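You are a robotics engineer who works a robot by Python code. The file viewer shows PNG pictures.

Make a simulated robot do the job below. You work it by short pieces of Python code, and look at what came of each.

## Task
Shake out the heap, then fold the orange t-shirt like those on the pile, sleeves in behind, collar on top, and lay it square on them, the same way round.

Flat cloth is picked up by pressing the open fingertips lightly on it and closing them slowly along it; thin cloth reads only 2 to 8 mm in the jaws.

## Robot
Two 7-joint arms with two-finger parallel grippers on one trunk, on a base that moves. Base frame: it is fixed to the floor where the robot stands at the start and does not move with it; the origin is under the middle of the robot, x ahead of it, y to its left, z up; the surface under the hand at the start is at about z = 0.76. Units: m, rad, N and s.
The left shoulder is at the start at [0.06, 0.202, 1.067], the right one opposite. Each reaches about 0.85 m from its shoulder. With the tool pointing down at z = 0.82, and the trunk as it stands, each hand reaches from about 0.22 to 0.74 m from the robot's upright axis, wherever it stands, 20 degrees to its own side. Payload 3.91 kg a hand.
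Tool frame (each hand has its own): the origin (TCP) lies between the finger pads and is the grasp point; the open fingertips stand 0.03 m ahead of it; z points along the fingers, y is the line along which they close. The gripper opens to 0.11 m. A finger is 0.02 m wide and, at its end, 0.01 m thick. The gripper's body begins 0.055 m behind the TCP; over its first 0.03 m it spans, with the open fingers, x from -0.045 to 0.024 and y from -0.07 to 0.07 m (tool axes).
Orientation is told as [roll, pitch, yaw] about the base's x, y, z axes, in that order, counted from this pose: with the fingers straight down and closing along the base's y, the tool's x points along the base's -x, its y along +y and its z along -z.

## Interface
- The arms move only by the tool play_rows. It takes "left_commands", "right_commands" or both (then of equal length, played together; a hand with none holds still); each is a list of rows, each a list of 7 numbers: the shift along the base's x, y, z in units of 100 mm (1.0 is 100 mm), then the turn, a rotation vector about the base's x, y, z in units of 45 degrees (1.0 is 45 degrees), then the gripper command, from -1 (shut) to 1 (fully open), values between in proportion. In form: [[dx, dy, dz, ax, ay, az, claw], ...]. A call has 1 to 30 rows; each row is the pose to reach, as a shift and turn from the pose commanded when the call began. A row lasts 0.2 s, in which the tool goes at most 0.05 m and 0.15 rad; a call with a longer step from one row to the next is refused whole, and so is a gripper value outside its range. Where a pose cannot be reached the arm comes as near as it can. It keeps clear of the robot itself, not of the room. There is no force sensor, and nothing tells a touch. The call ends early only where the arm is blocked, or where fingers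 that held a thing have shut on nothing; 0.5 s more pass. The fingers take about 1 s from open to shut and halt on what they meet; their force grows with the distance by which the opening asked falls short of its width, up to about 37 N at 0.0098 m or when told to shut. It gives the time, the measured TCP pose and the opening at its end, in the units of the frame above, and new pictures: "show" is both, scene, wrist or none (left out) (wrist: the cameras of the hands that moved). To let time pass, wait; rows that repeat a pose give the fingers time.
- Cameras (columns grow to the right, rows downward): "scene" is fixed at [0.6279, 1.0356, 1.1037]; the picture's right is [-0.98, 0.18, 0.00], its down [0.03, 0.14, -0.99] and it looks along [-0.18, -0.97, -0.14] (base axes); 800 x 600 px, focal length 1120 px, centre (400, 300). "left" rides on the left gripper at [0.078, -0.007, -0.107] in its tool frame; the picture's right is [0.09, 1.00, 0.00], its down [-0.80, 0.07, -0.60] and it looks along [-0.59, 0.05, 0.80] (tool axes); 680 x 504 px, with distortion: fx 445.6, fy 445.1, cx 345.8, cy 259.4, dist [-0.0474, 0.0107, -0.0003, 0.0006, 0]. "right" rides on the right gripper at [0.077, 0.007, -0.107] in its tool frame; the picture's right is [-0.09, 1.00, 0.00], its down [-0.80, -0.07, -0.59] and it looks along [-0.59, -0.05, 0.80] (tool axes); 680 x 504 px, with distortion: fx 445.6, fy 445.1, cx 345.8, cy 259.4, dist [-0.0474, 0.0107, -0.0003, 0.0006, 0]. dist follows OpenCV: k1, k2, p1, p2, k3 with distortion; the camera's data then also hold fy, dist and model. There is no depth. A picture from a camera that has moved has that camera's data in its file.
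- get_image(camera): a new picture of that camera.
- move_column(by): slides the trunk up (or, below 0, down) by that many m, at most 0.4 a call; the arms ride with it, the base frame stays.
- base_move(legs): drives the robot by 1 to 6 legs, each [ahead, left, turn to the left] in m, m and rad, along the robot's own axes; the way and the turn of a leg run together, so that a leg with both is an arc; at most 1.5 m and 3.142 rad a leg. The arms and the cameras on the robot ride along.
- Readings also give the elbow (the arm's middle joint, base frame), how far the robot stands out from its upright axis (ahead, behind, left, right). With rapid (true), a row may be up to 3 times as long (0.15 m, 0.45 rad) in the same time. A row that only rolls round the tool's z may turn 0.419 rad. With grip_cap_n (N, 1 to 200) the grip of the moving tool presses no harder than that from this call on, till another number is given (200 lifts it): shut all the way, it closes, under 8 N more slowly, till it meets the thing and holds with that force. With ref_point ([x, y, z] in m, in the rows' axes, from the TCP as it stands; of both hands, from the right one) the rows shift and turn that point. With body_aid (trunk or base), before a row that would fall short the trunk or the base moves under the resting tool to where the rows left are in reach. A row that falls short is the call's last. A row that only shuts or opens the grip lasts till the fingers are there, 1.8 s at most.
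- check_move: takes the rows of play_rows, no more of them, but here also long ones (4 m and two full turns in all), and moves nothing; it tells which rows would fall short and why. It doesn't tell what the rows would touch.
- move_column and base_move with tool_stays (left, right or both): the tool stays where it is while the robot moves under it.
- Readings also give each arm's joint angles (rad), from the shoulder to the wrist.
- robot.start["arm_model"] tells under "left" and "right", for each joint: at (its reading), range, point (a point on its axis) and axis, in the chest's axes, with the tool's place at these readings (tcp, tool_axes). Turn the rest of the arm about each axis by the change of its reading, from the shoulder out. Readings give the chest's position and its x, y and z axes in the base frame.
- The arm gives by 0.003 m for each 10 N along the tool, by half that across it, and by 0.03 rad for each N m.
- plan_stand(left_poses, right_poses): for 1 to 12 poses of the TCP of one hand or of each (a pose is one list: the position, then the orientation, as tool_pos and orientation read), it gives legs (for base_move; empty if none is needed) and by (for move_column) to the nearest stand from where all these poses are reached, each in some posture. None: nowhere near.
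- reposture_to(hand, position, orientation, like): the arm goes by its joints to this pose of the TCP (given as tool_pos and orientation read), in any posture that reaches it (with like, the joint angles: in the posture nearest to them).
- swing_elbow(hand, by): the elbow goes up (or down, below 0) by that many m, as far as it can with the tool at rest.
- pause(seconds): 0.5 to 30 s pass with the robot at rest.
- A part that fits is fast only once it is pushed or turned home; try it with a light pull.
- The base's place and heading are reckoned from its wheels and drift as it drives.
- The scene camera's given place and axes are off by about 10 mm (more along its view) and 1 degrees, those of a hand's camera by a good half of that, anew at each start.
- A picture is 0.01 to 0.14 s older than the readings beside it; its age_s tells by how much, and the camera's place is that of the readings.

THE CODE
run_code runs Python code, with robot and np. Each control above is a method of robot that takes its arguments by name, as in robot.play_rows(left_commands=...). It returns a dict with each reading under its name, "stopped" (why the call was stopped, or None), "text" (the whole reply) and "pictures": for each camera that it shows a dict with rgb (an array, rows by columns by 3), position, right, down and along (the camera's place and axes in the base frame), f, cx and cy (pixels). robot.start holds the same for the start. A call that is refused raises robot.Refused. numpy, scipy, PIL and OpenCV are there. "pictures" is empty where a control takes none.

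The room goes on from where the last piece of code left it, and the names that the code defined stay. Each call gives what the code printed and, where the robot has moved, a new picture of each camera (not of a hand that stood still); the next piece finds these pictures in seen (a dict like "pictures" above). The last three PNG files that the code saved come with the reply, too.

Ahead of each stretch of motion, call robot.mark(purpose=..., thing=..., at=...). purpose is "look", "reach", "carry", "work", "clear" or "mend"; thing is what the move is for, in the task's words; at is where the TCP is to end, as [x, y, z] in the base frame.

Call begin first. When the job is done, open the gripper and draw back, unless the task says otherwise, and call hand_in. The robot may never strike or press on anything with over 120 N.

Request:
begin()

```text
The code runs in /workdir/runs/start0.
time_s: 0.0
left_tool_pos: [0.506, 0.2192, 0.9961]
left_orientation: [0.011, -0.021, -0.035]
left_finger_gap: 0.1098
left_joint angles: [-0.283, 0.571, -0.063, 1.588, -0.436, 1.093, 0.415]
left_elbow: [0.235, 0.251, 1.352]
right_tool_pos: [0.3821, -0.1856, 1.0794]
right_orientation: [-0.014, -0.035, -0.028]
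right_finger_gap: 0.1098
right_joint angles: [-0.326, 0.061, -0.309, 1.948, -0.318, 1.117, 0.176]
right_elbow: [0.079, -0.311, 1.386]
trunk travel left (down, up): [-0.511, 0.079]
robot x, y, heading: [0.0006, 0.0007, 0.001]
stands out: [0.55, 0.29, 0.4, 0.28]
chest position: [0.0107, 0.068, 1.0746]
chest axes: [[1.0, -0.0008, -0.01], [0.0001, 0.998, -0.0635], [0.01, 0.0635, 0.9979]]
at 0 s; pictures: scene, right, left
```

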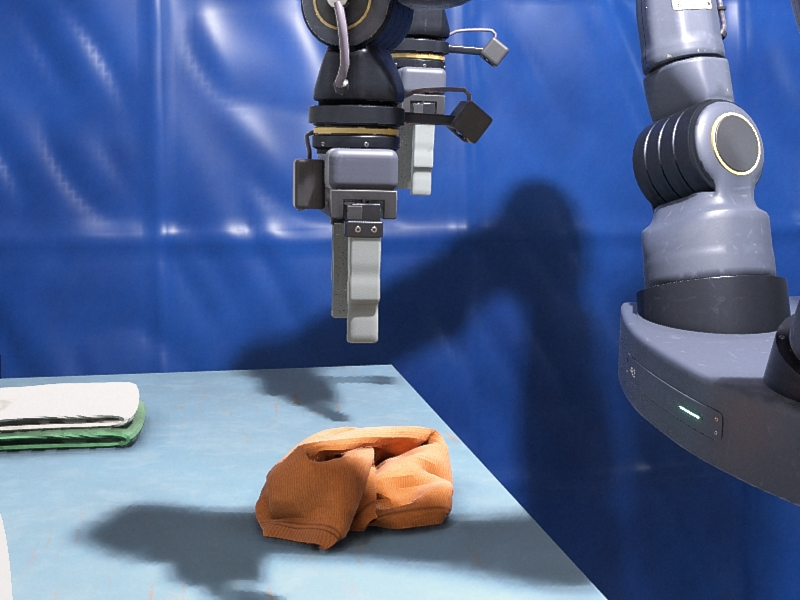

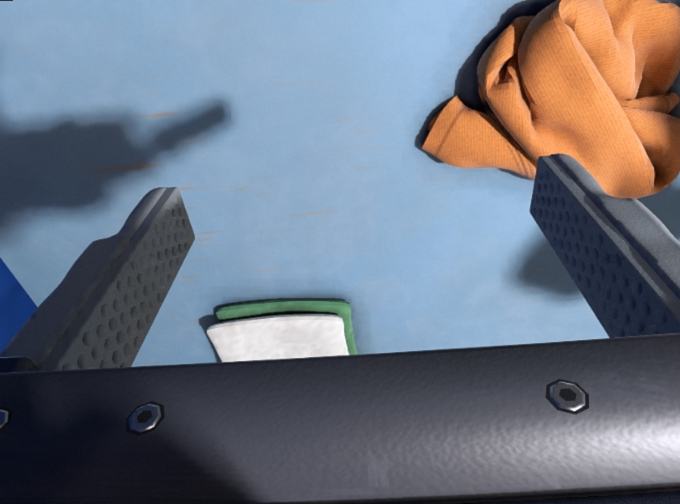

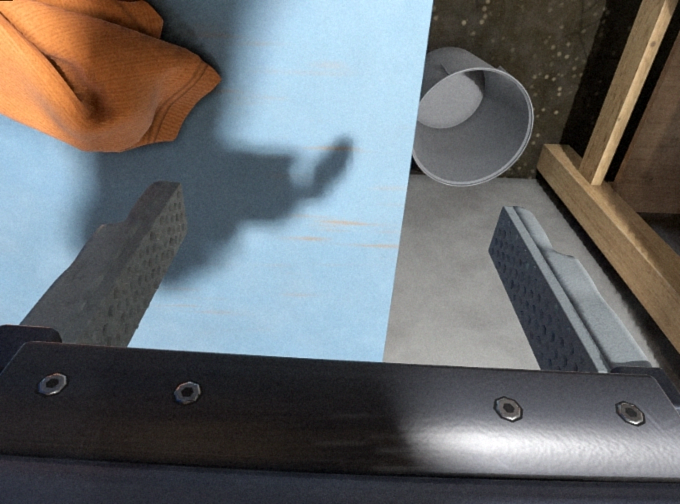

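```python
import json
s=robot.start
for k,v in s.items():
    if k=='pictures':
        for c,p in v.items():
            print(c,{a:(b if a!='rgb' else b.shape) for a,b in p.items()})
    else: print(k,v)
print([m for m in dir(robot) if not m.startswith('_')])
import os; print(os.getcwd(), os.listdir('.'))
```

```text
stopped None
text time_s: 0.0
left_tool_pos: [0.506, 0.2192, 0.9961]
left_orientation: [0.011, -0.021, -0.035]
left_finger_gap: 0.1098
left_joint angles: [-0.283, 0.571, -0.063, 1.588, -0.436, 1.093, 0.415]
left_elbow: [0.235, 0.251, 1.352]
right_tool_pos: [0.3821, -0.1856, 1.0794]
right_orientation: [-0.014, -0.035, -0.028]
right_finger_gap: 0.1098
right_joint angles: [-0.326, 0.061, -0.309, 1.948, -0.318, 1.117, 0.176]
right_elbow: [0.079, -0.311, 1.386]
trunk travel left (down, up): [-0.511, 0.079]
robot x, y, heading: [0.0006, 0.0007, 0.001]
stands out: [0.55, 0.29, 0.4, 0.28]
chest position: [0.0107, 0.068, 1.0746]
chest axes: [[1.0, -0.0008, -0.01], [0.0001, 0.998, -0.0635], [0.01, 0.0635, 0.9979]]
time_s 0.0
left_tool_pos [0.506, 0.2192, 0.9961]
left_orientation [0.011, -0.021, -0.035]
left_finger_gap 0.1098
left_joint angles [-0.283, 0.571, -0.063, 1.588, -0.436, 1.093, 0.415]
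left_elbow [0.235, 0.251, 1.352]
right_tool_pos [0.3821, -0.1856, 1.0794]
right_orientation [-0.014, -0.035, -0.028]
right_finger_gap 0.1098
right_joint angles [-0.326, 0.061, -0.309, 1.948, -0.318, 1.117, 0.176]
right_elbow [0.079, -0.311, 1.386]
trunk travel left (down, up) [-0.511, 0.079]
robot x, y, heading [0.0006, 0.0007, 0.001]
stands out [0.55, 0.29, 0.4, 0.28]
chest position [0.0107, 0.068, 1.0746]
chest axes [[1.0, -0.0008, -0.01], [0.0001, 0.998, -0.0635], [0.01, 0.0635, 0.9979]]
scene {'position': array([0.6279, 1.0356, 1.1037]), 'right': array([-0.9836,  0.1801,  0.    ]), 'down': array([ 0.0258,  0.1409, -0.9897]), 'along': array([-0.1782, -0.9735, -0.1432]), 'f': 1119.6, 'cx': 400.0, 'cy': 300.0, 'age_s': 0.018, 'rgb': (600, 800, 3)}
right {'position': array([ 0.3014, -0.1753,  1.1842]), 'right': array([ 0.1164,  0.9932, -0.0108]), 'down': array([ 0.7777, -0.0845,  0.6231]), 'along': array([ 0.6178, -0.0809, -0.7821]), 'f': 445.6, 'cx': 345.8, 'cy': 259.4, 'fy': 445.1, 'dist': array([-0.0474,  0.0107, -0.0003,  0.0006,  0.    ]), 'model': 'radial', 'age_s': 0.028, 'rgb': (504, 680, 3)}
left {'position': array([0.4259, 0.2139, 1.1011]), 'right': array([-0.0528,  0.9985,  0.0084]), 'down': array([0.7894, 0.0366, 0.6128]), 'along': array([ 0.6116,  0.039 , -0.7902]), 'f': 445.6, 'cx': 345.8, 'cy': 259.4, 'fy': 445.1, 'dist': array([-0.0474,  0.0107, -0.0003,  0.0006,  0.    ]), 'model': 'radial', 'age_s': 0.039, 'rgb': (504, 680, 3)}
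arm_model {'left': {'at': [-0.28362, 0.57107, -0.06231, 1.58895, -0.43703, 1.09188, 0.41486], 'range': [[-2.25147, 2.25147], [-1.46608, 2.05949], [-2.56563, 2.56563], [0.03491, 2.6529], [-2.86234, 2.86234], [-2.00713, 2.00713], [-3.00197, 3.00197]], 'point': [[0.0509, 0.0884, -0.1531], [0.0493, 0.1339, 0.0013], [0.1011, 0.1433, 0.0879], [0.2218, 0.1652, 0.2902], [0.3036, 0.133, 0.2428], [0.4773, 0.0647, 0.142], [0.4803, 0.0742, 0.0727]], 'axis': [[-0.0096, 0.2825, 0.9592], [0.2825, 0.9209, -0.2684], [-0.5104, -0.0927, -0.855], [0.2313, 0.9427, -0.2403], [-0.8189, 0.322, 0.4751], [0.4319, 0.8909, 0.1406], [-0.0419, -0.1358, 0.9899]], 'slides': [False, False, False, False, False, False, False], 'tcp': [0.4859, 0.0926, -0.0609], 'tool_axes': [[-0.9986, 0.0375, -0.0371], [0.0321, 0.99, 0.1372], [0.0419, 0.1358, -0.9899]]}, 'right': {'at': [-0.32673, 0.06074, -0.30823, 1.94691, -0.31695, 1.11719, 0.1768], 'range': [[-2.25147, 2.25147], [-1.46608, 2.05949], [-2.56563, 2.56563], [0.03491, 2.6529], [-2.86234, 2.86234], [-2.00713, 2.00713], [-3.00197, 3.00197]], 'point': [[0.0511, -0.2035, -0.1717], [0.0496, -0.2681, -0.0243], [0.0545, -0.307, 0.0692], [0.0659, -0.3977, 0.2874], [0.1569, -0.3799, 0.2503], [0.3502, -0.3422, 0.1713], [0.3539, -0.3344, 0.1019]], 'axis': [[0.0091, 0.4019, -0.9157], [-0.3248, 0.8672, 0.3774], [0.0483, -0.3833, 0.9224], [-0.0229, 0.9228, 0.3847], [0.911, 0.1777, -0.3722], [-0.1501, 0.9834, 0.1022], [0.054, 0.1114, -0.9923]], 'slides': [False, False, False, False, False, False, False], 'tcp': [0.3612, -0.3194, -0.0321], 'tool_axes': [[-0.9982, 0.0318, -0.0508], [0.0259, 0.9933, 0.1129], [0.054, 0.1114, -0.9923]]}}
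['Refused', 'start']
/workdir/runs/start0 ['now.json', '.link', '.new', '.mark', '.shown', 'printed.txt', 'pics']
at 0 s; pictures: none, as the robot has not moved
```

```python
import cv2
from PIL import Image
from scipy.spatial.transform import Rotation as Rot
def ray(p,u,v):
    if 'dist' in p:
        K=np.array([[p['f'],0,p['cx']],[0,p.get('fy',p['f']),p['cy']],[0,0,1]])
        x,y=cv2.undistortPoints(np.array([[[u,v]]],float),K,np.array(p['dist'],float))[0,0]
    else:
        x,y=(u-p['cx'])/p['f'],(v-p['cy'])/p['f']
    d=x*np.array(p['right'])+y*np.array(p['down'])+np.array(p['along'])
    return np.array(p['position'],float),d/np.linalg.norm(d)
def onz(p,u,v,z=0.76):
    o,d=ray(p,u,v); return o+d*(z-o[2])/d[2]
def proj(p,P):
    P=np.atleast_2d(np.array(P,float))-np.array(p['position'])
    c=np.stack([P@np.array(p['right']),P@np.array(p['down']),P@np.array(p['along'])],1)
    x,y=c[:,0]/c[:,2],c[:,1]/c[:,2]
    if 'dist' in p:
        k1,k2,p1,p2,k3=p['dist']; r2=x*x+y*y; f=1+k1*r2+k2*r2*r2
        x,y=x*f+2*p1*x*y+p2*(r2+2*x*x), y*f+p1*(r2+2*y*y)+2*p2*x*y
    uv=np.stack([p['f']*x+p['cx'],p.get('fy',p['f'])*y+p['cy']],1)
    uv[c[:,2]<=0.01]=-1e4
    return uv
def tri(*obs):
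    A=np.zeros((3,3));b=np.zeros(3);L=[]
    for p,u,v in obs:
        o,d=ray(p,u,v);M=np.eye(3)-np.outer(d,d);A+=M;b+=M@o;L.append((o,M))
    X=np.linalg.solve(A,b)
    return X,[float(np.linalg.norm(M@(X-o))) for o,M in L]
def crop(p,box,name,sc=3):
    im=Image.fromarray(p['rgb'] if isinstance(p,dict) else p).crop(box); im=im.resize((im.width*sc,im.height*sc),Image.LANCZOS); im.save(name)
def ortho(p,z=0.76,xr=(0.2,1.2),yr=(-0.8,0.5),res=0.00125,grid=True):
    # top view: up = +x, left = +y
    xs=np.arange(xr[1],xr[0],-res); ys=np.arange(yr[1],yr[0],-res)
    X,Y=np.meshgrid(xs,ys,indexing='ij')
    uv=proj(p,np.stack([X.ravel(),Y.ravel(),np.full(X.size,z)],1)).astype(np.float32)
    im=cv2.remap(p['rgb'],uv[:,0].reshape(X.shape),uv[:,1].reshape(X.shape),cv2.INTER_LINEAR)
    im=np.ascontiguousarray(im)
    if grid:
        ov=im.copy()
        for x in np.arange(np.ceil(xr[0]*10)/10,xr[1],0.1):
            r=int(round((xr[1]-x)/res)); cv2.line(ov,(0,r),(im.shape[1],r),(255,255,0),1); cv2.putText(im,'%.1f'%x,(2,r-2),0,0.45,(255,255,0),1); cv2.putText(ov,'%.1f'%x,(2,r-2),0,0.45,(255,255,0),1)
        for y in np.arange(np.ceil(yr[0]*10)/10,yr[1],0.1):
            c=int(round((yr[1]-y)/res)); cv2.line(ov,(c,0),(c,im.shape[0]),(255,255,0),1); cv2.putText(im,'%.1f'%y,(c+2,12),0,0.45,(255,255,0),1); cv2.putText(ov,'%.1f'%y,(c+2,12),0,0.45,(255,255,0),1)
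        im=cv2.addWeighted(im,0.65,ov,0.35,0)
    return im
def save(a,n): Image.fromarray(a).save(n)
P0=robot.start['pictures']
np.set_printoptions(precision=4,suppress=True)
S,Rr,L=P0['scene'],P0['right'],P0['left']
for n,(u,v) in dict(corner=(393,365),edge=(607,598),far=(0,379),pile1=(130,446),pile2=(146,415),pile0=(0,451),h1=(325,550),h2=(450,520),h3=(262,535)).items(): print(n,onz(S,u,v))
for n,(u,v) in dict(g1=(214,306),g2=(349,303),g3=(356,353),w1=(206,328),w2=(342,318),sl=(420,147),e1=(0,260),e2=(36,303)).items(): print('R',n,onz(Rr,u,v),onz(Rr,u,v,0.79))
for n,(u,v) in dict(e1=(433,0),e2=(383,360),tip=(221,78)).items(): print('L',n,onz(L,u,v))
save(np.hstack([ortho(Rr,res=0.002),ortho(L,res=0.002)]),'a.png')
save(ortho(S,res=0.0015),'b.png')
crop(S,(0,350,480,600),'c.png',3)
```

```text
corner [ 0.3358 -0.6198  0.76  ]
edge [0.3294 0.2726 0.76  ]
far [ 0.9103 -0.6228  0.76  ]
pile1 [ 0.7066 -0.225   0.76  ]
pile2 [ 0.6947 -0.3679  0.76  ]
pile0 [ 0.8474 -0.23    0.76  ]
h1 [0.5273 0.1352 0.76  ]
h2 [0.407  0.0811 0.76  ]
h3 [0.5774 0.0894 0.76  ]
R g1 [ 0.6969 -0.4043  0.76  ] [ 0.6689 -0.3881  0.79  ]
R g2 [ 0.7102 -0.2236  0.76  ] [ 0.6812 -0.2202  0.79  ]
R g3 [ 0.8125 -0.2248  0.76  ] [ 0.7764 -0.2213  0.79  ]
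R w1 [ 0.7378 -0.4288  0.76  ] [ 0.707  -0.4109  0.79  ]
R w2 [ 0.7374 -0.2362  0.76  ] [ 0.7065 -0.2319  0.79  ]
R sl [ 0.4996 -0.1273  0.76  ] [ 0.4856 -0.1307  0.79  ]
R e1 [ 0.5903 -0.6549  0.76  ] [ 0.5699 -0.621   0.79  ]
R e2 [ 0.6667 -0.6497  0.76  ] [ 0.6409 -0.6162  0.79  ]
L e1 [0.4655 0.2778 0.76  ]
L e2 [0.838  0.2825 0.76  ]
L tip [0.5242 0.1293 0.76  ]
at 0 s; pictures: a.png, b.png, c.png
```

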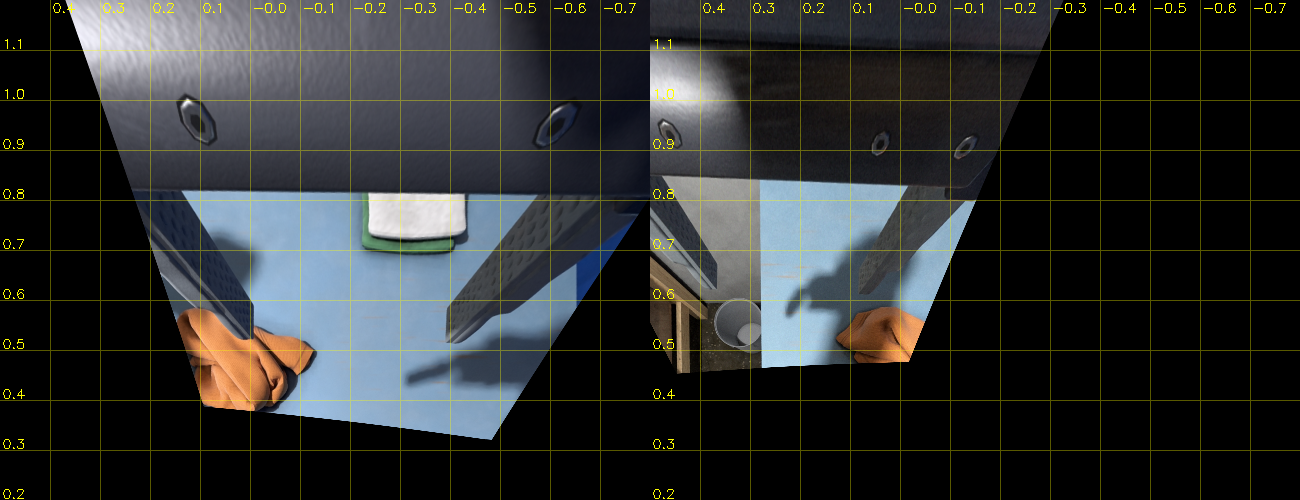

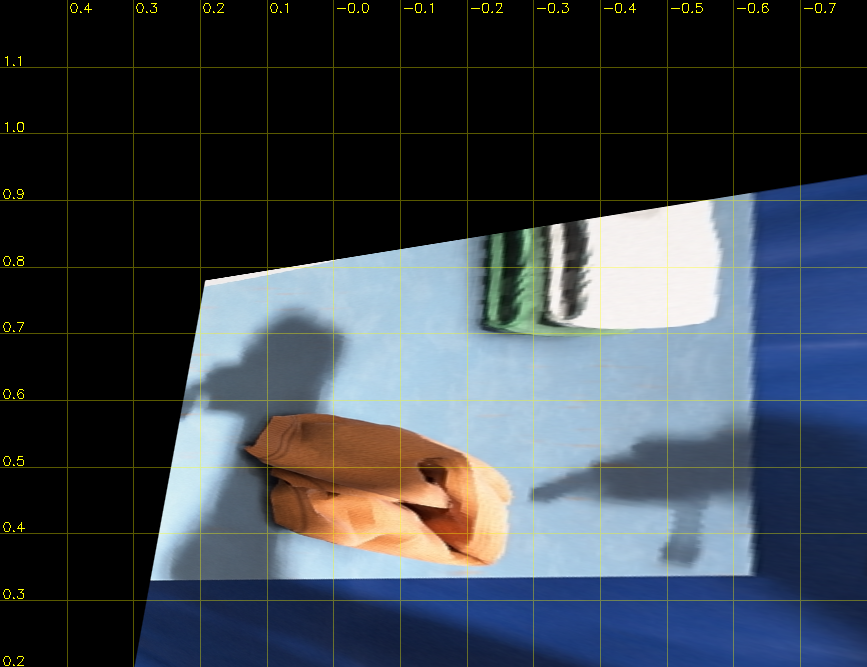

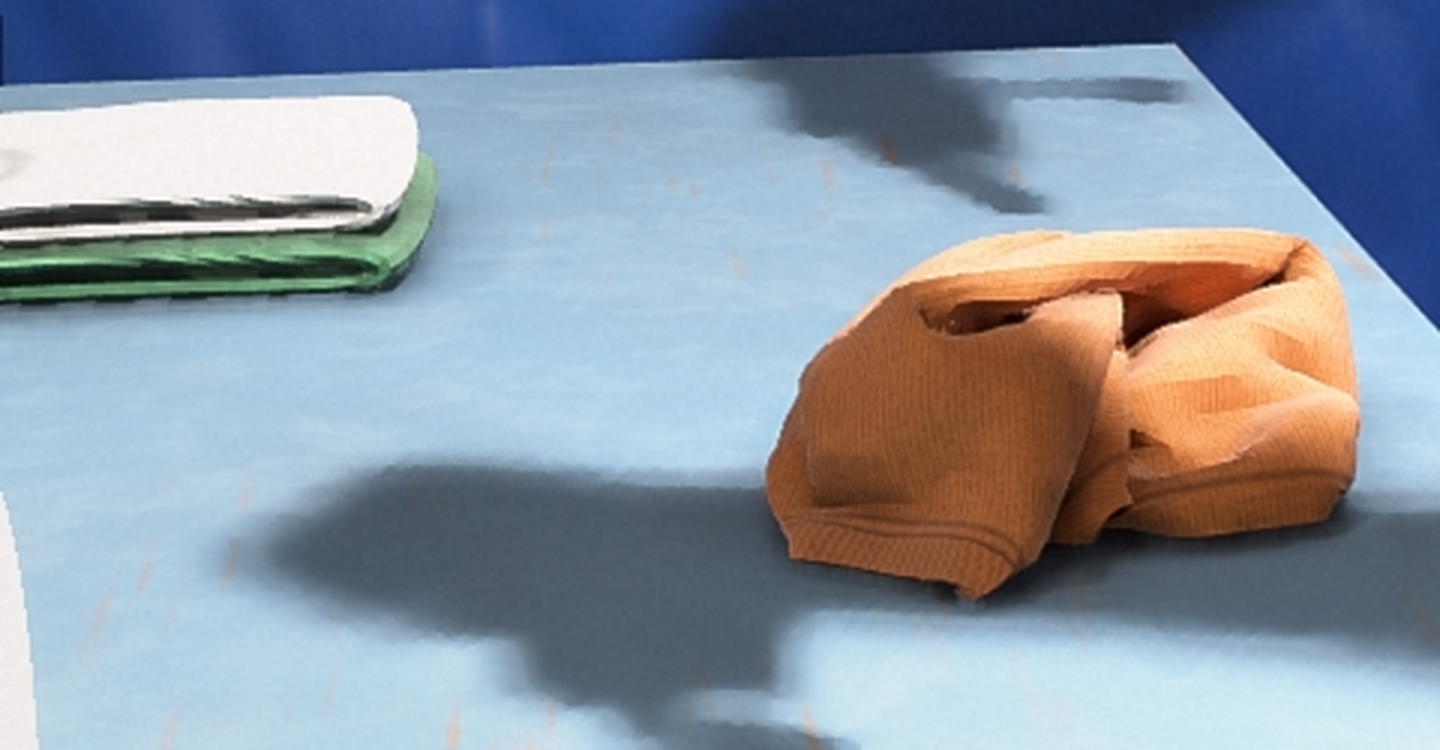

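```python
crop(Rr,(400,0,680,220),'a.png',4)
crop(L,(0,0,260,180),'b.png',4)
crop(S,(240,410,470,560),'c.png',5)
```

```text
at 0 s; pictures: a.png, b.png, c.png
```

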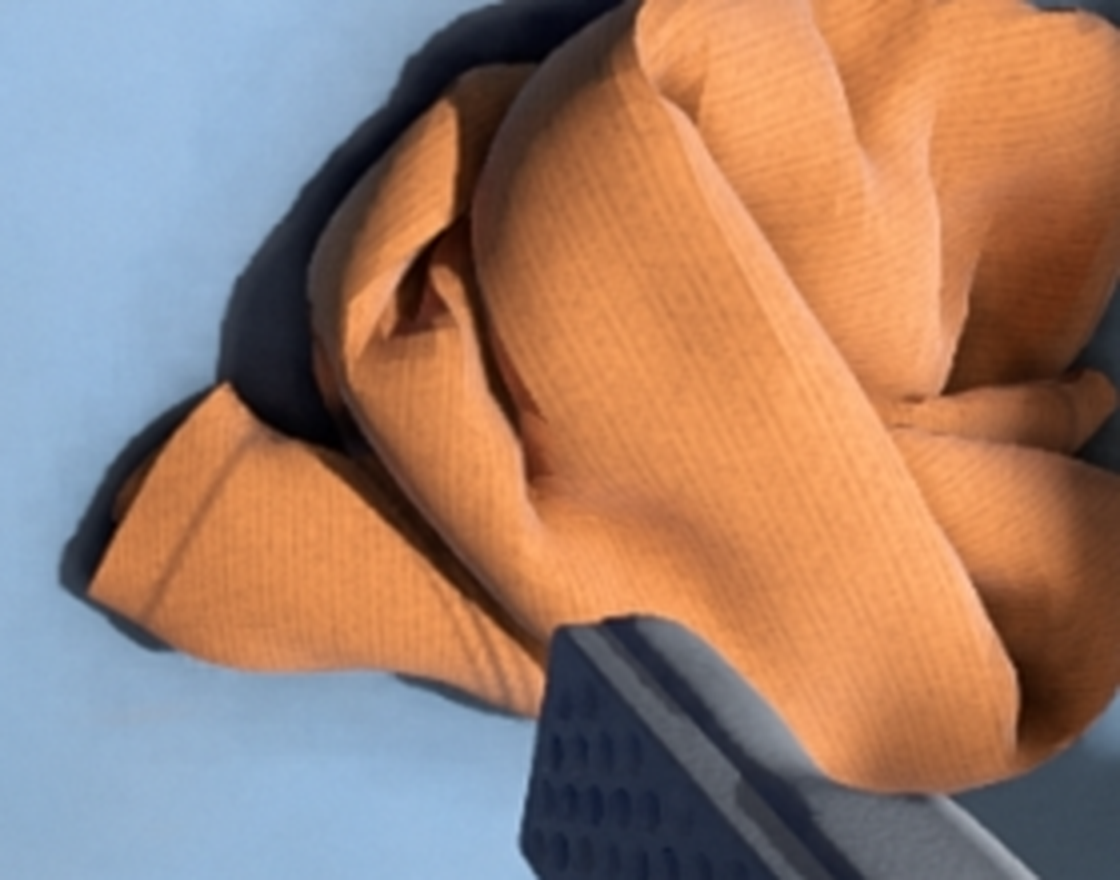

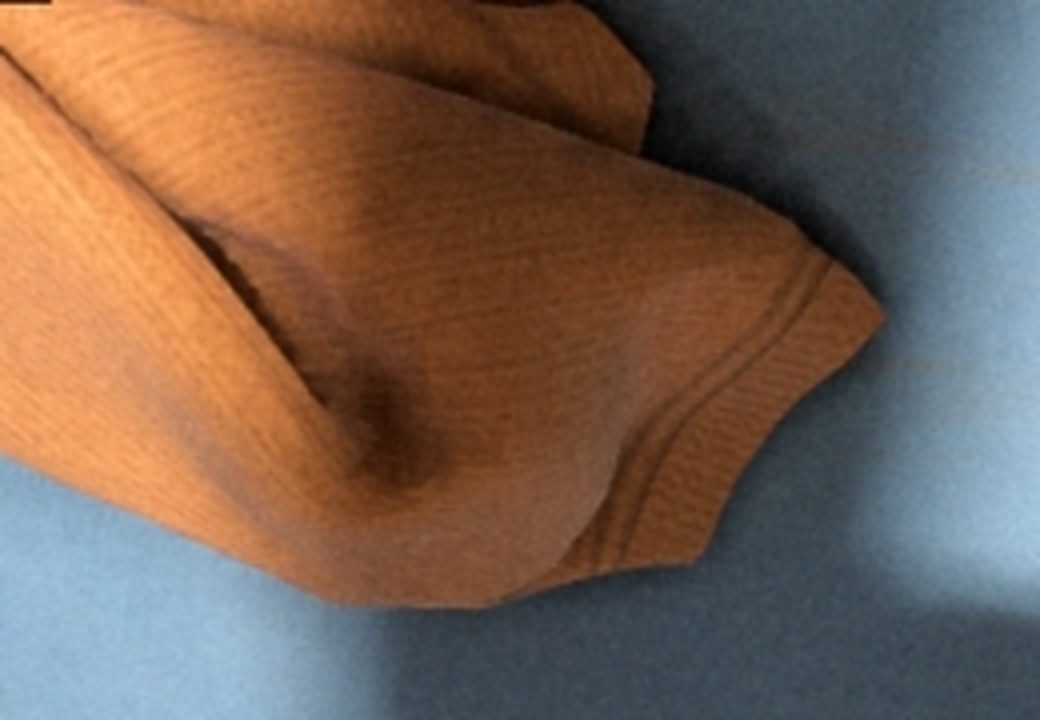

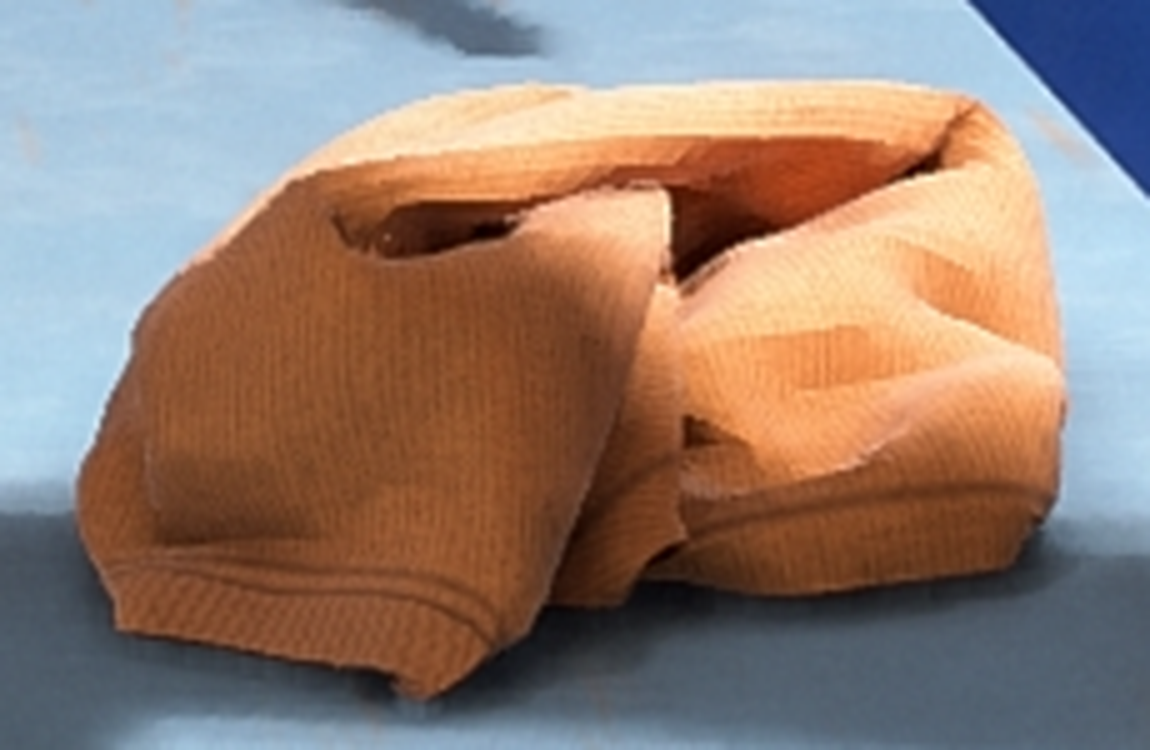

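```python
from scipy.spatial.transform import Slerp
from scipy.interpolate import PchipInterpolator
R0=Rot.from_matrix(np.diag([-1,1,-1.]))
def E(r=0,p=0,y=0): return Rot.from_euler('xyz',[r,p,y],degrees=True)
cmd={}
last=robot.start
def sync(r,hands=('left','right')):
    for h in hands:
        g=cmd.get(h,{}).get('g',1.0)
        cmd[h]=dict(p=np.array(r[h+'_tool_pos'],float),R=Rot.from_euler('xyz',r[h+'_orientation']),g=g)
sync(last)
def G(w): return float(np.clip(w/0.055-1,-1,1))
def rows_of(h,seq):
    c=cmd[h]
    return [list(map(float,np.r_[(np.array(p)-c['p'])*10,(R*c['R'].inv()).as_rotvec()/(np.pi/4),g])) for p,R,g in seq]
def brief(r):
    print('t',r['time_s'],'stopped:',r['stopped'])
    for h in('left','right'): print(' ',h,r[h+'_tool_pos'],np.round(np.degrees(r[h+'_orientation']),1),'gap',r[h+'_finger_gap'],'q',r[h+'_joint angles'],'elb',r[h+'_elbow'])
    print('  chest',r['chest position'],'base',r['robot x, y, heading'])
def play(left=None,right=None,show=None,quiet=False,**kw):
    global last
    n=max(len(left or []),len(right or []))
    seqs={h:(list(s)+[s[-1]]*(n-len(s))) for h,s in(('left',left),('right',right)) if s}
    for i in range(0,n,30):
        a={h+'_commands':rows_of(h,s[i:i+30]) for h,s in seqs.items()}
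        if show and i+30>=n: a['show']=show
        r=robot.play_rows(**a,**kw); last=r
        for h,s in seqs.items():
            p,R,g=s[i:i+30][-1]; cmd[h]=dict(p=np.array(p,float),R=R,g=g)
        if r['stopped']:
            print(r['text']); sync(r,list(seqs)); return r
    if not quiet: brief(r)
    return r
def path(h,wps,n=None,v=0.035,w=0.11,ease=True,start=None):
    # wps: list of (p,R,g) ; None keeps the former value. smooth curve through them
    c=start or cmd[h]; P=[np.array(c['p'],float)];Q=[c['R']];Gs=[c['g']]
    for wp in wps:
        wp=list(wp)+[None]*(3-len(wp))
        P.append(P[-1] if wp[0] is None else np.array(wp[0],float));Q.append(Q[-1] if wp[1] is None else wp[1]);Gs.append(Gs[-1] if wp[2] is None else wp[2])
    d=[max(np.linalg.norm(P[i+1]-P[i])/v,(Q[i+1]*Q[i].inv()).magnitude()/w,0.3) for i in range(len(P)-1)]
    T=np.r_[0,np.cumsum(d)]
    fp=PchipInterpolator(T,np.array(P)); fr=Slerp(T,Rot.concatenate(Q))
    N=n or max(2,int(np.ceil(T[-1]*(1.15 if ease else 1))))
    while True:
        s=np.arange(1,N+1)/N
        if ease: s=s-0.35*np.sin(2*np.pi*s)/(2*np.pi)
        t=np.clip(s*T[-1],0,T[-1])
        out=[(fp(x),fr(x),float(np.interp(x,T,Gs))) for x in t]
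        pp=[P[0]]+[o[0] for o in out]; qq=[Q[0]]+[o[1] for o in out]
        if n or (max(np.linalg.norm(pp[i+1]-pp[i]) for i in range(N))<0.049 and max((qq[i+1]*qq[i].inv()).magnitude() for i in range(N))<0.148): return out
        N+=1
def both(lw,rw,**k):
    n=max(len(path('left',lw,**k)),len(path('right',rw,**k)))
    return path('left',lw,n=n,**k),path('right',rw,n=n,**k)
def chk(left=None,right=None):
    a={h+'_commands':rows_of(h,s) for h,s in(('left',left),('right',right)) if s}
    r=robot.check_move(**a); print(r['text']); return r
chk(right=[([0.56,-0.27,1.06],E(0,-12,0),1)])
chk(right=[([0.93,-0.40,0.83],E(0,-45,0),1)])
chk(left=[([0.93,-0.22,0.83],E(0,-45,0),1)])
chk(left=[([0.83,0.18,0.78],E(0,-30,0),1)])
chk(left=[([0.5,0.15,1.35],E(0,0,0),1)])
chk(left=[([0.55,0.15,1.35],E(0,-80,0),1)])
print(robot.plan_stand(left_poses=[[0.93,-0.23,0.83,0,-0.8,0]],right_poses=[[0.93,-0.4,0.83,0,-0.8,0]]))
for (u,v) in [(620,305),(620,390),(800,505),(640,300)]:
    o,d=ray(S,u,v); print([ (o+d*(y-o[1])/d[1]) for y in (0.3,0.2,0.05)])
```

```text
every row is in reach
right hand would fall short: row 1 (row 1: joint 4 at its end (1 is at the shoulder); short by 0.137 m and 0.157 rad; no clear posture reaches the last pose from here; it does with the base 0.2 m ahead and 0.0 to the left; with body_aid the robot looks for a place from which the rows are in reach)
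left hand would fall short: row 1 (row 1: joint 4 at its end (1 is at the shoulder); short by 0.256 m and 0.314 rad; no clear posture reaches the last pose from here; it does with the base 0.212 m ahead and -0.212 to the left; with body_aid the robot looks for a place from which the rows are in reach)
left hand would fall short: row 1 (row 1: joint 4 at its end (1 is at the shoulder); short by 0.036 m and 0.052 rad; no clear posture reaches the last pose from here; it does with the base 0.1 m ahead and 0.0 to the left; with body_aid the robot looks for a place from which the rows are in reach)
left hand would fall short: row 1 (row 1: joint 6 at its end (1 is at the shoulder); short by 0.056 m and 0.0 rad; no clear posture reaches the last pose from here; it does with the tool turned by [0.367, -0.367, 0.0] rad about the base axes; with body_aid the robot looks for a place from which the rows are in reach)
every row is in reach
{'stopped': None, 'text': 'legs: [[0.3, -0.075, 0.0], [0.0, 0.0, -0.262]]\nby: 0.0', 'legs': [[0.3, -0.075, 0.0], [0.0, 0.0, -0.262]], 'by': 0.0, 'pictures': {}}
[array([0.3365, 0.3   , 0.9879]), array([0.2969, 0.2   , 0.9721]), array([0.2375, 0.05  , 0.9485])]
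[array([0.3347, 0.3   , 0.9269]), array([0.2948, 0.2   , 0.9029]), array([0.2351, 0.05  , 0.8668])]
[array([0.1908, 0.3   , 0.8335]), array([0.1314, 0.2   , 0.7968]), array([0.0423, 0.05  , 0.7417])]
[array([0.3218, 0.3   , 0.991 ]), array([0.2802, 0.2   , 0.9757]), array([0.2178, 0.05  , 0.9527])]
at 0 s; pictures: scene
```

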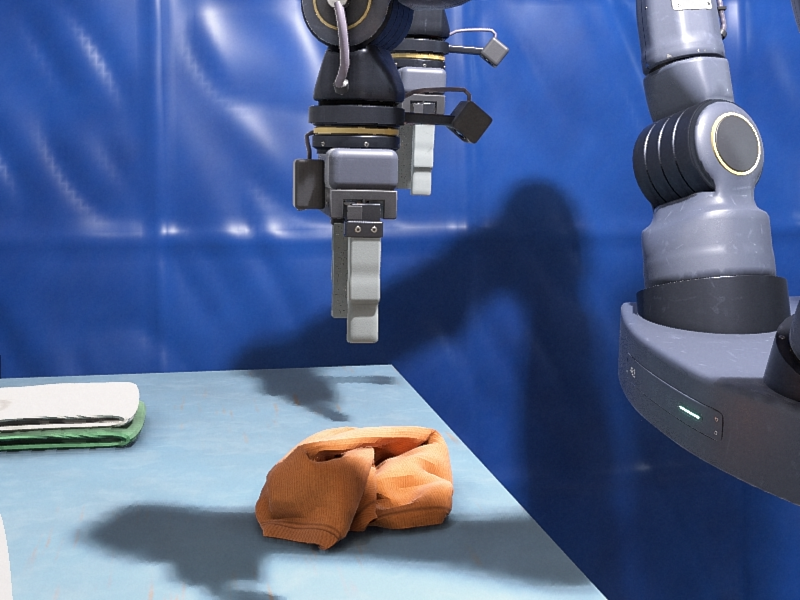

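```python
robot.mark(purpose="look",thing="the pile of folded t-shirts and the heap",at=[0.57,-0.27,1.06])
l,r=both([([0.46,0.05,0.97],E(0,12,0),1)],[([0.57,-0.27,1.06],E(0,-10,0),1)])
chk(l,r)
r1=play(l,r,show='both')
P1=r1['pictures']
save(ortho(P1['right'],z=0.80,xr=(0.55,1.15),yr=(-0.65,0.05),res=0.0007),'a.png')
save(ortho(P1['left'],z=0.78,xr=(0.3,0.7),yr=(-0.2,0.3),res=0.0005),'b.png')
```

```text
every row is in reach
t 2.6 stopped: None
  left [0.4588, 0.0491, 0.9697] [ 0.3 11.4  0.3] gap 0.1098 q [-0.517, 0.864, 0.01, 1.417, -0.274, 1.255, 0.71] elb [0.283, 0.158, 1.317]
  right [0.5687, -0.2719, 1.059] [ -0.1 -10.    0.2] gap 0.1098 q [0.023, 0.525, -0.236, 1.325, -0.138, 1.061, -0.192] elb [0.229, -0.305, 1.34]
  chest [0.0112, 0.0676, 1.0746] base [0.0007, 0.0008, 0.001]
at 3 s; pictures: scene, right, left, a.png, b.png
```

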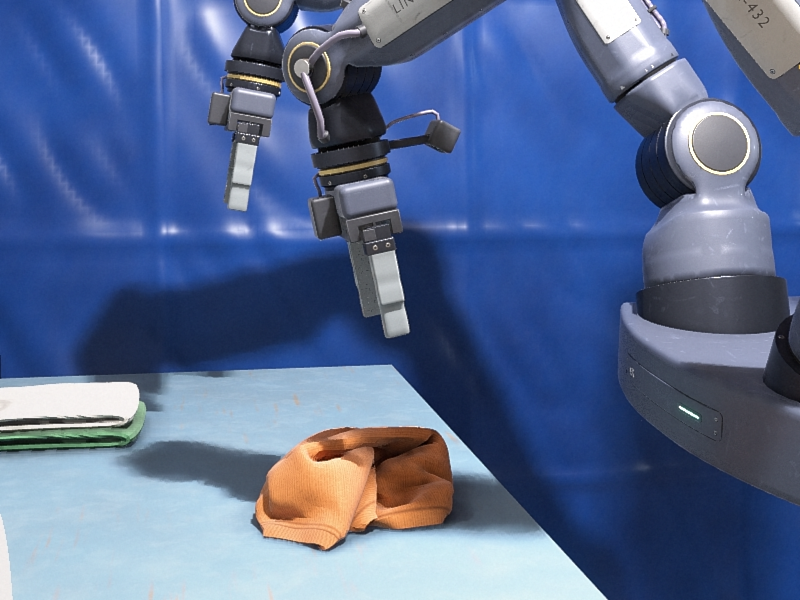

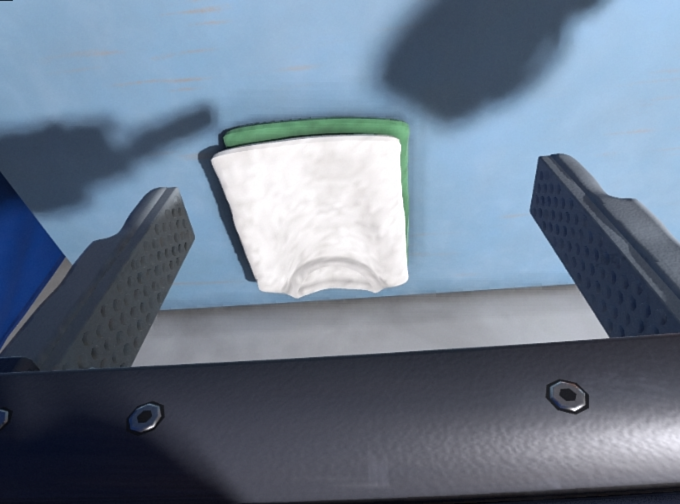

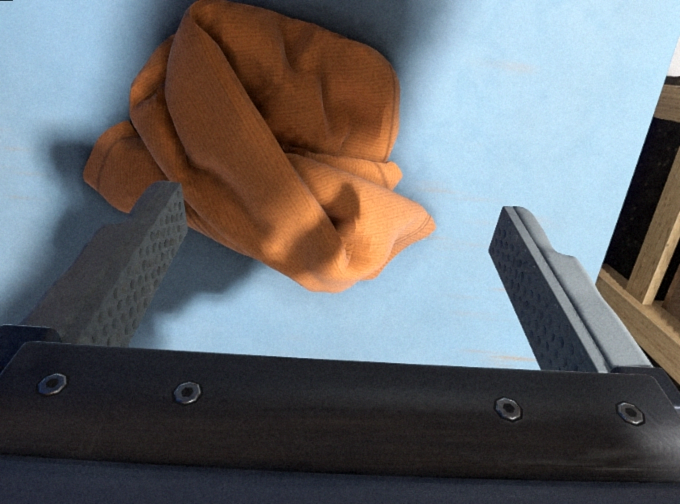

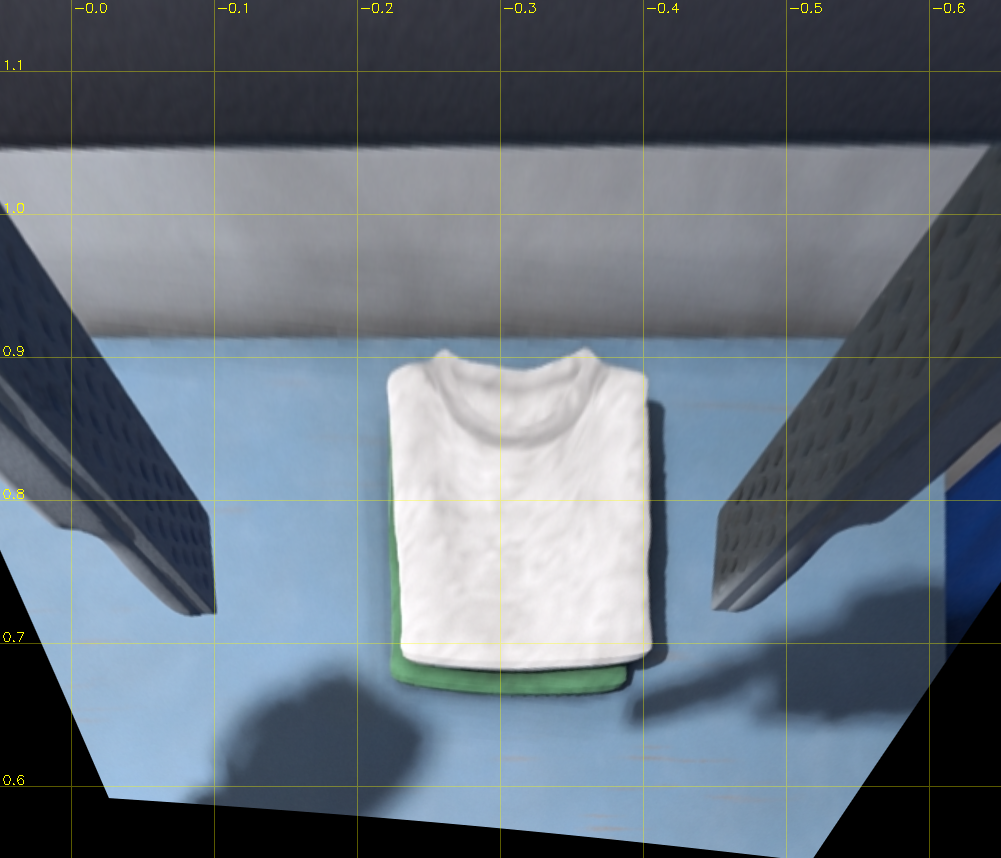

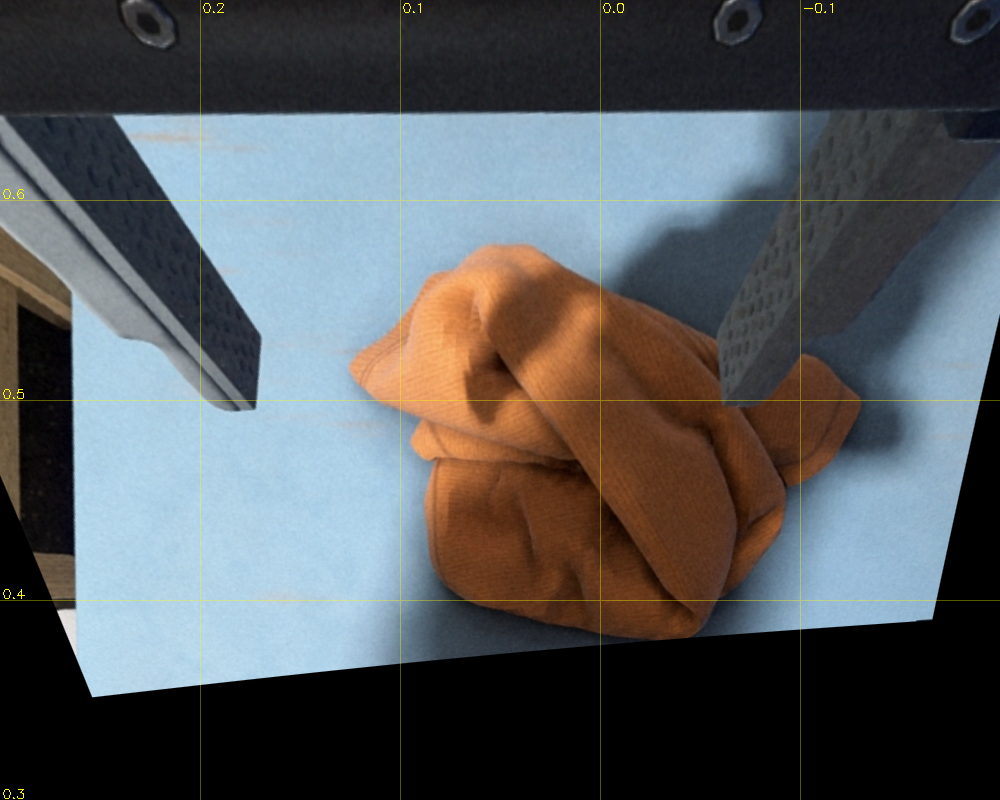

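```python
R1,L1,S1=P1['right'],P1['left'],P1['scene']
print('white near-left',tri((Rr,342,319),(R1,400,139)),'white near-right',tri((Rr,206,329),(R1,212,157)))
print('green near-left',tri((Rr,349,303),(R1,408,123)),'green near-right',tri((Rr,214,308),(R1,224,132)))
print('neck pt',tri((L,221,79),(L1,436,228)),tri((L,221,79),(L1,436,228),(S,325,549)))
print('sleeve tip',tri((Rr,422,148),(L1,83,176)))
print('table left edge',onz(L,433,0),onz(L,383,360),onz(L1,678,10),onz(L1,597,280))
print('far edge',onz(R1,170,309),onz(R1,570,284),'right edge',onz(R1,0,172),onz(R1,68,258))
crop(L1,(70,0,450,300),'a.png',3)
crop(S1,(240,410,470,560),'b.png',5)
crop(R1,(190,100,430,310),'c.png',4)
```

```text
white near-left (array([ 0.6861, -0.2304,  0.8103]), [0.0015328364641812742, 0.0015328364641813226]) white near-right (array([ 0.6866, -0.3988,  0.8115]), [0.00017585295002988193, 0.00017585295002977934])
green near-left (array([ 0.685 , -0.2213,  0.7855]), [0.0007941480573531633, 0.0007941480573532707]) green near-right (array([ 0.6775, -0.3912,  0.7849]), [0.0008577692579605954, 0.0008577692579606569])
neck pt (array([0.5231, 0.1305, 0.7646]), [0.0004872819893505731, 0.00048728198935061635]) (array([0.5255, 0.1305, 0.7594]), [0.0014471033812158414, 0.0017217007599249548, 0.001384507470785173])
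sleeve tip (array([ 0.4947, -0.1283,  0.7806]), [0.003196407306805502, 0.00319640730680542])
table left edge [0.4655 0.2778 0.76  ] [0.838  0.2825 0.76  ] [0.3543 0.2693 0.76  ] [0.5599 0.2797 0.76  ]
far edge [ 0.9631 -0.5571  0.76  ] [0.9646 0.0093 0.76  ] right edge [ 0.7129 -0.6517  0.76  ] [ 0.8468 -0.6487  0.76  ]
at 3 s; pictures: a.png, b.png, c.png
```

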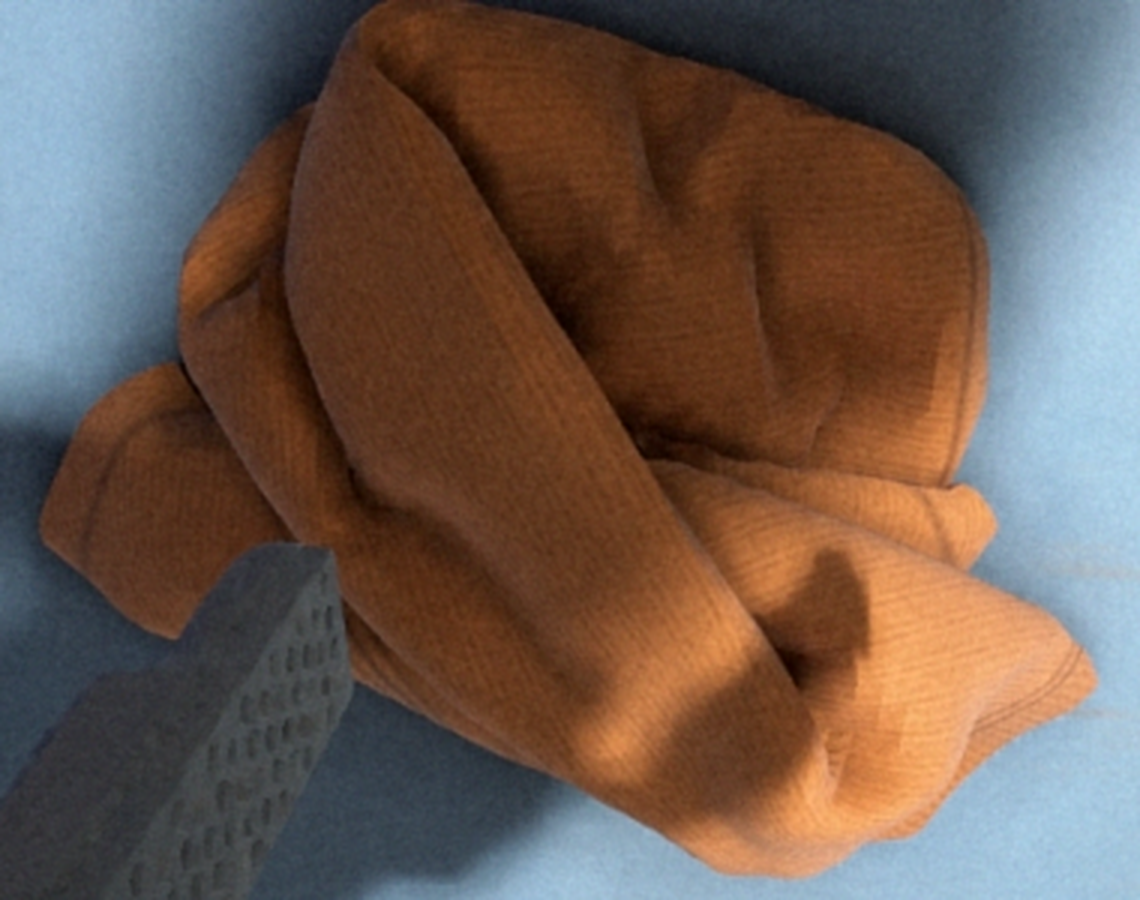

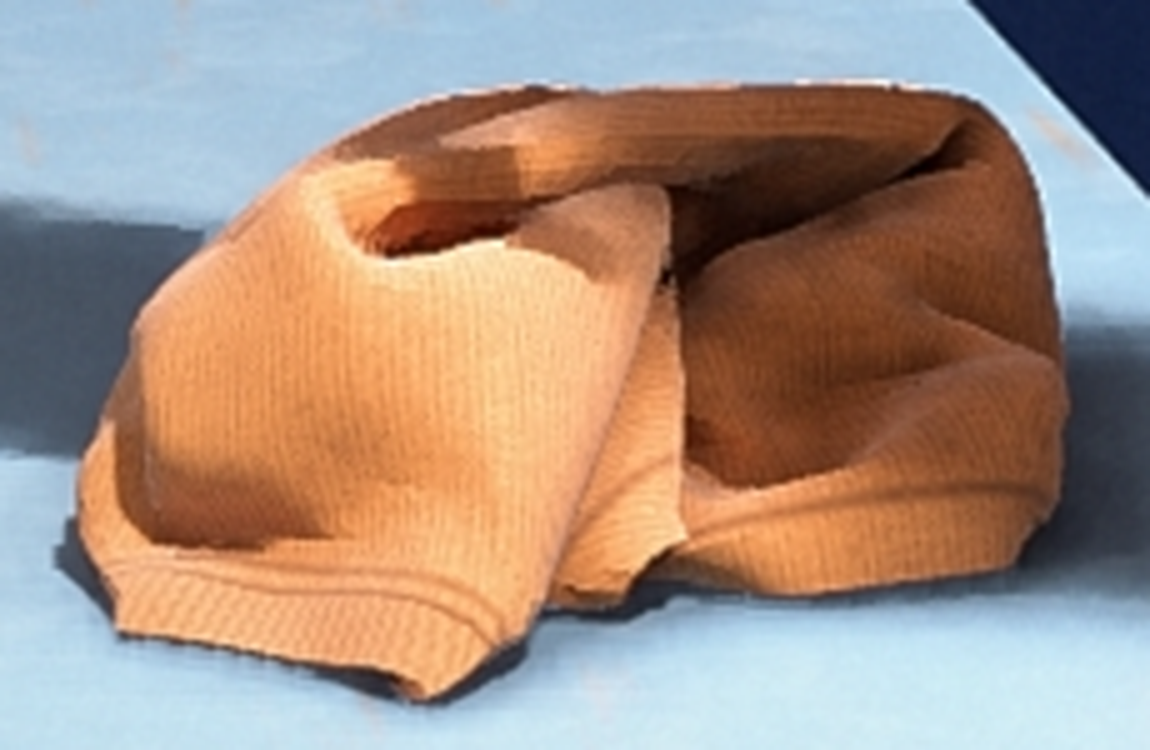

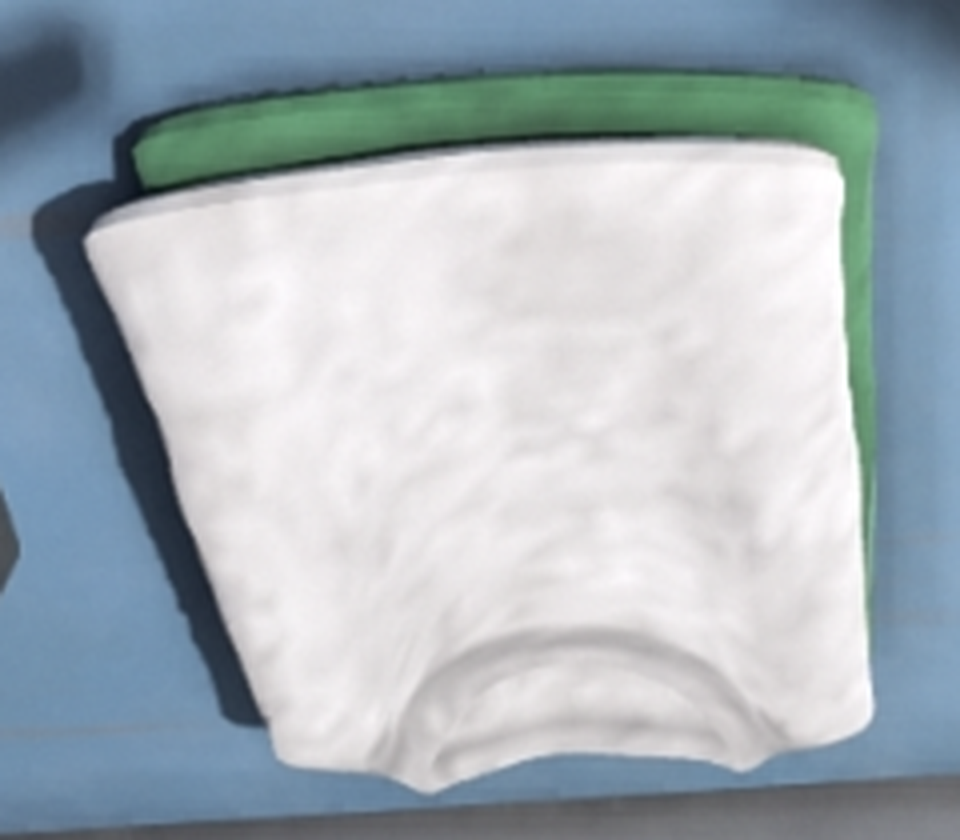

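```python
RL,RR=E(0,0,-90),E(0,0,90)
l,r=both([([0.52,0.108,0.86],RL,G(0.06))],[([0.512,-0.108,0.86],RR,G(0.06))],w=0.125)
print(len(l)); c=chk(l,r)
chk([([0.55,0.11,1.27],RL,0)],[([0.55,-0.11,1.27],RR,0)])
chk([([0.55,0.11,1.33],E(0,-35,0)*RL,0)],[([0.55,-0.11,1.33],E(0,-35,0)*RR,0)])
if 'every row' in c['text']:
    robot.mark(purpose="reach",thing="orange t-shirt: collar corner and opposite sleeve",at=[0.52,0.108,0.79])
    r2=play(l,r,show='both'); P2=r2['pictures']
```

```text
15
every row is in reach
left hand would fall short: row 1 (row 1: joint 6 at its end (1 is at the shoulder); short by 0.017 m and 0.087 rad; the last pose is in reach with the trunk moved by 0.05 m; with body_aid the robot looks for a place from which the rows are in reach)
right hand would fall short: row 1 (row 1: joint 6 at its end (1 is at the shoulder); short by 0.013 m and 0.07 rad; the last pose is in reach with the trunk moved by 0.05 m; with body_aid the robot looks for a place from which the rows are in reach)
every row is in reach
t 7.4 stopped: None
  left [0.5229, 0.1059, 0.859] [  0.1  -0.3 -90. ] gap 0.0589 q [-0.182, 0.998, 0.216, 1.485, -0.737, 0.941, -0.733] elb [0.34, 0.216, 1.256]
  right [0.5111, -0.1098, 0.8592] [ 0.   0.3 90. ] gap 0.0597 q [0.005, 0.843, 0.068, 1.653, -0.536, 0.721, -1.115] elb [0.313, -0.28, 1.277]
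  chest [0.0115, 0.0681, 1.0746] base [0.0007, 0.0008, 0.001]
at 7 s; pictures: scene, right, left
```

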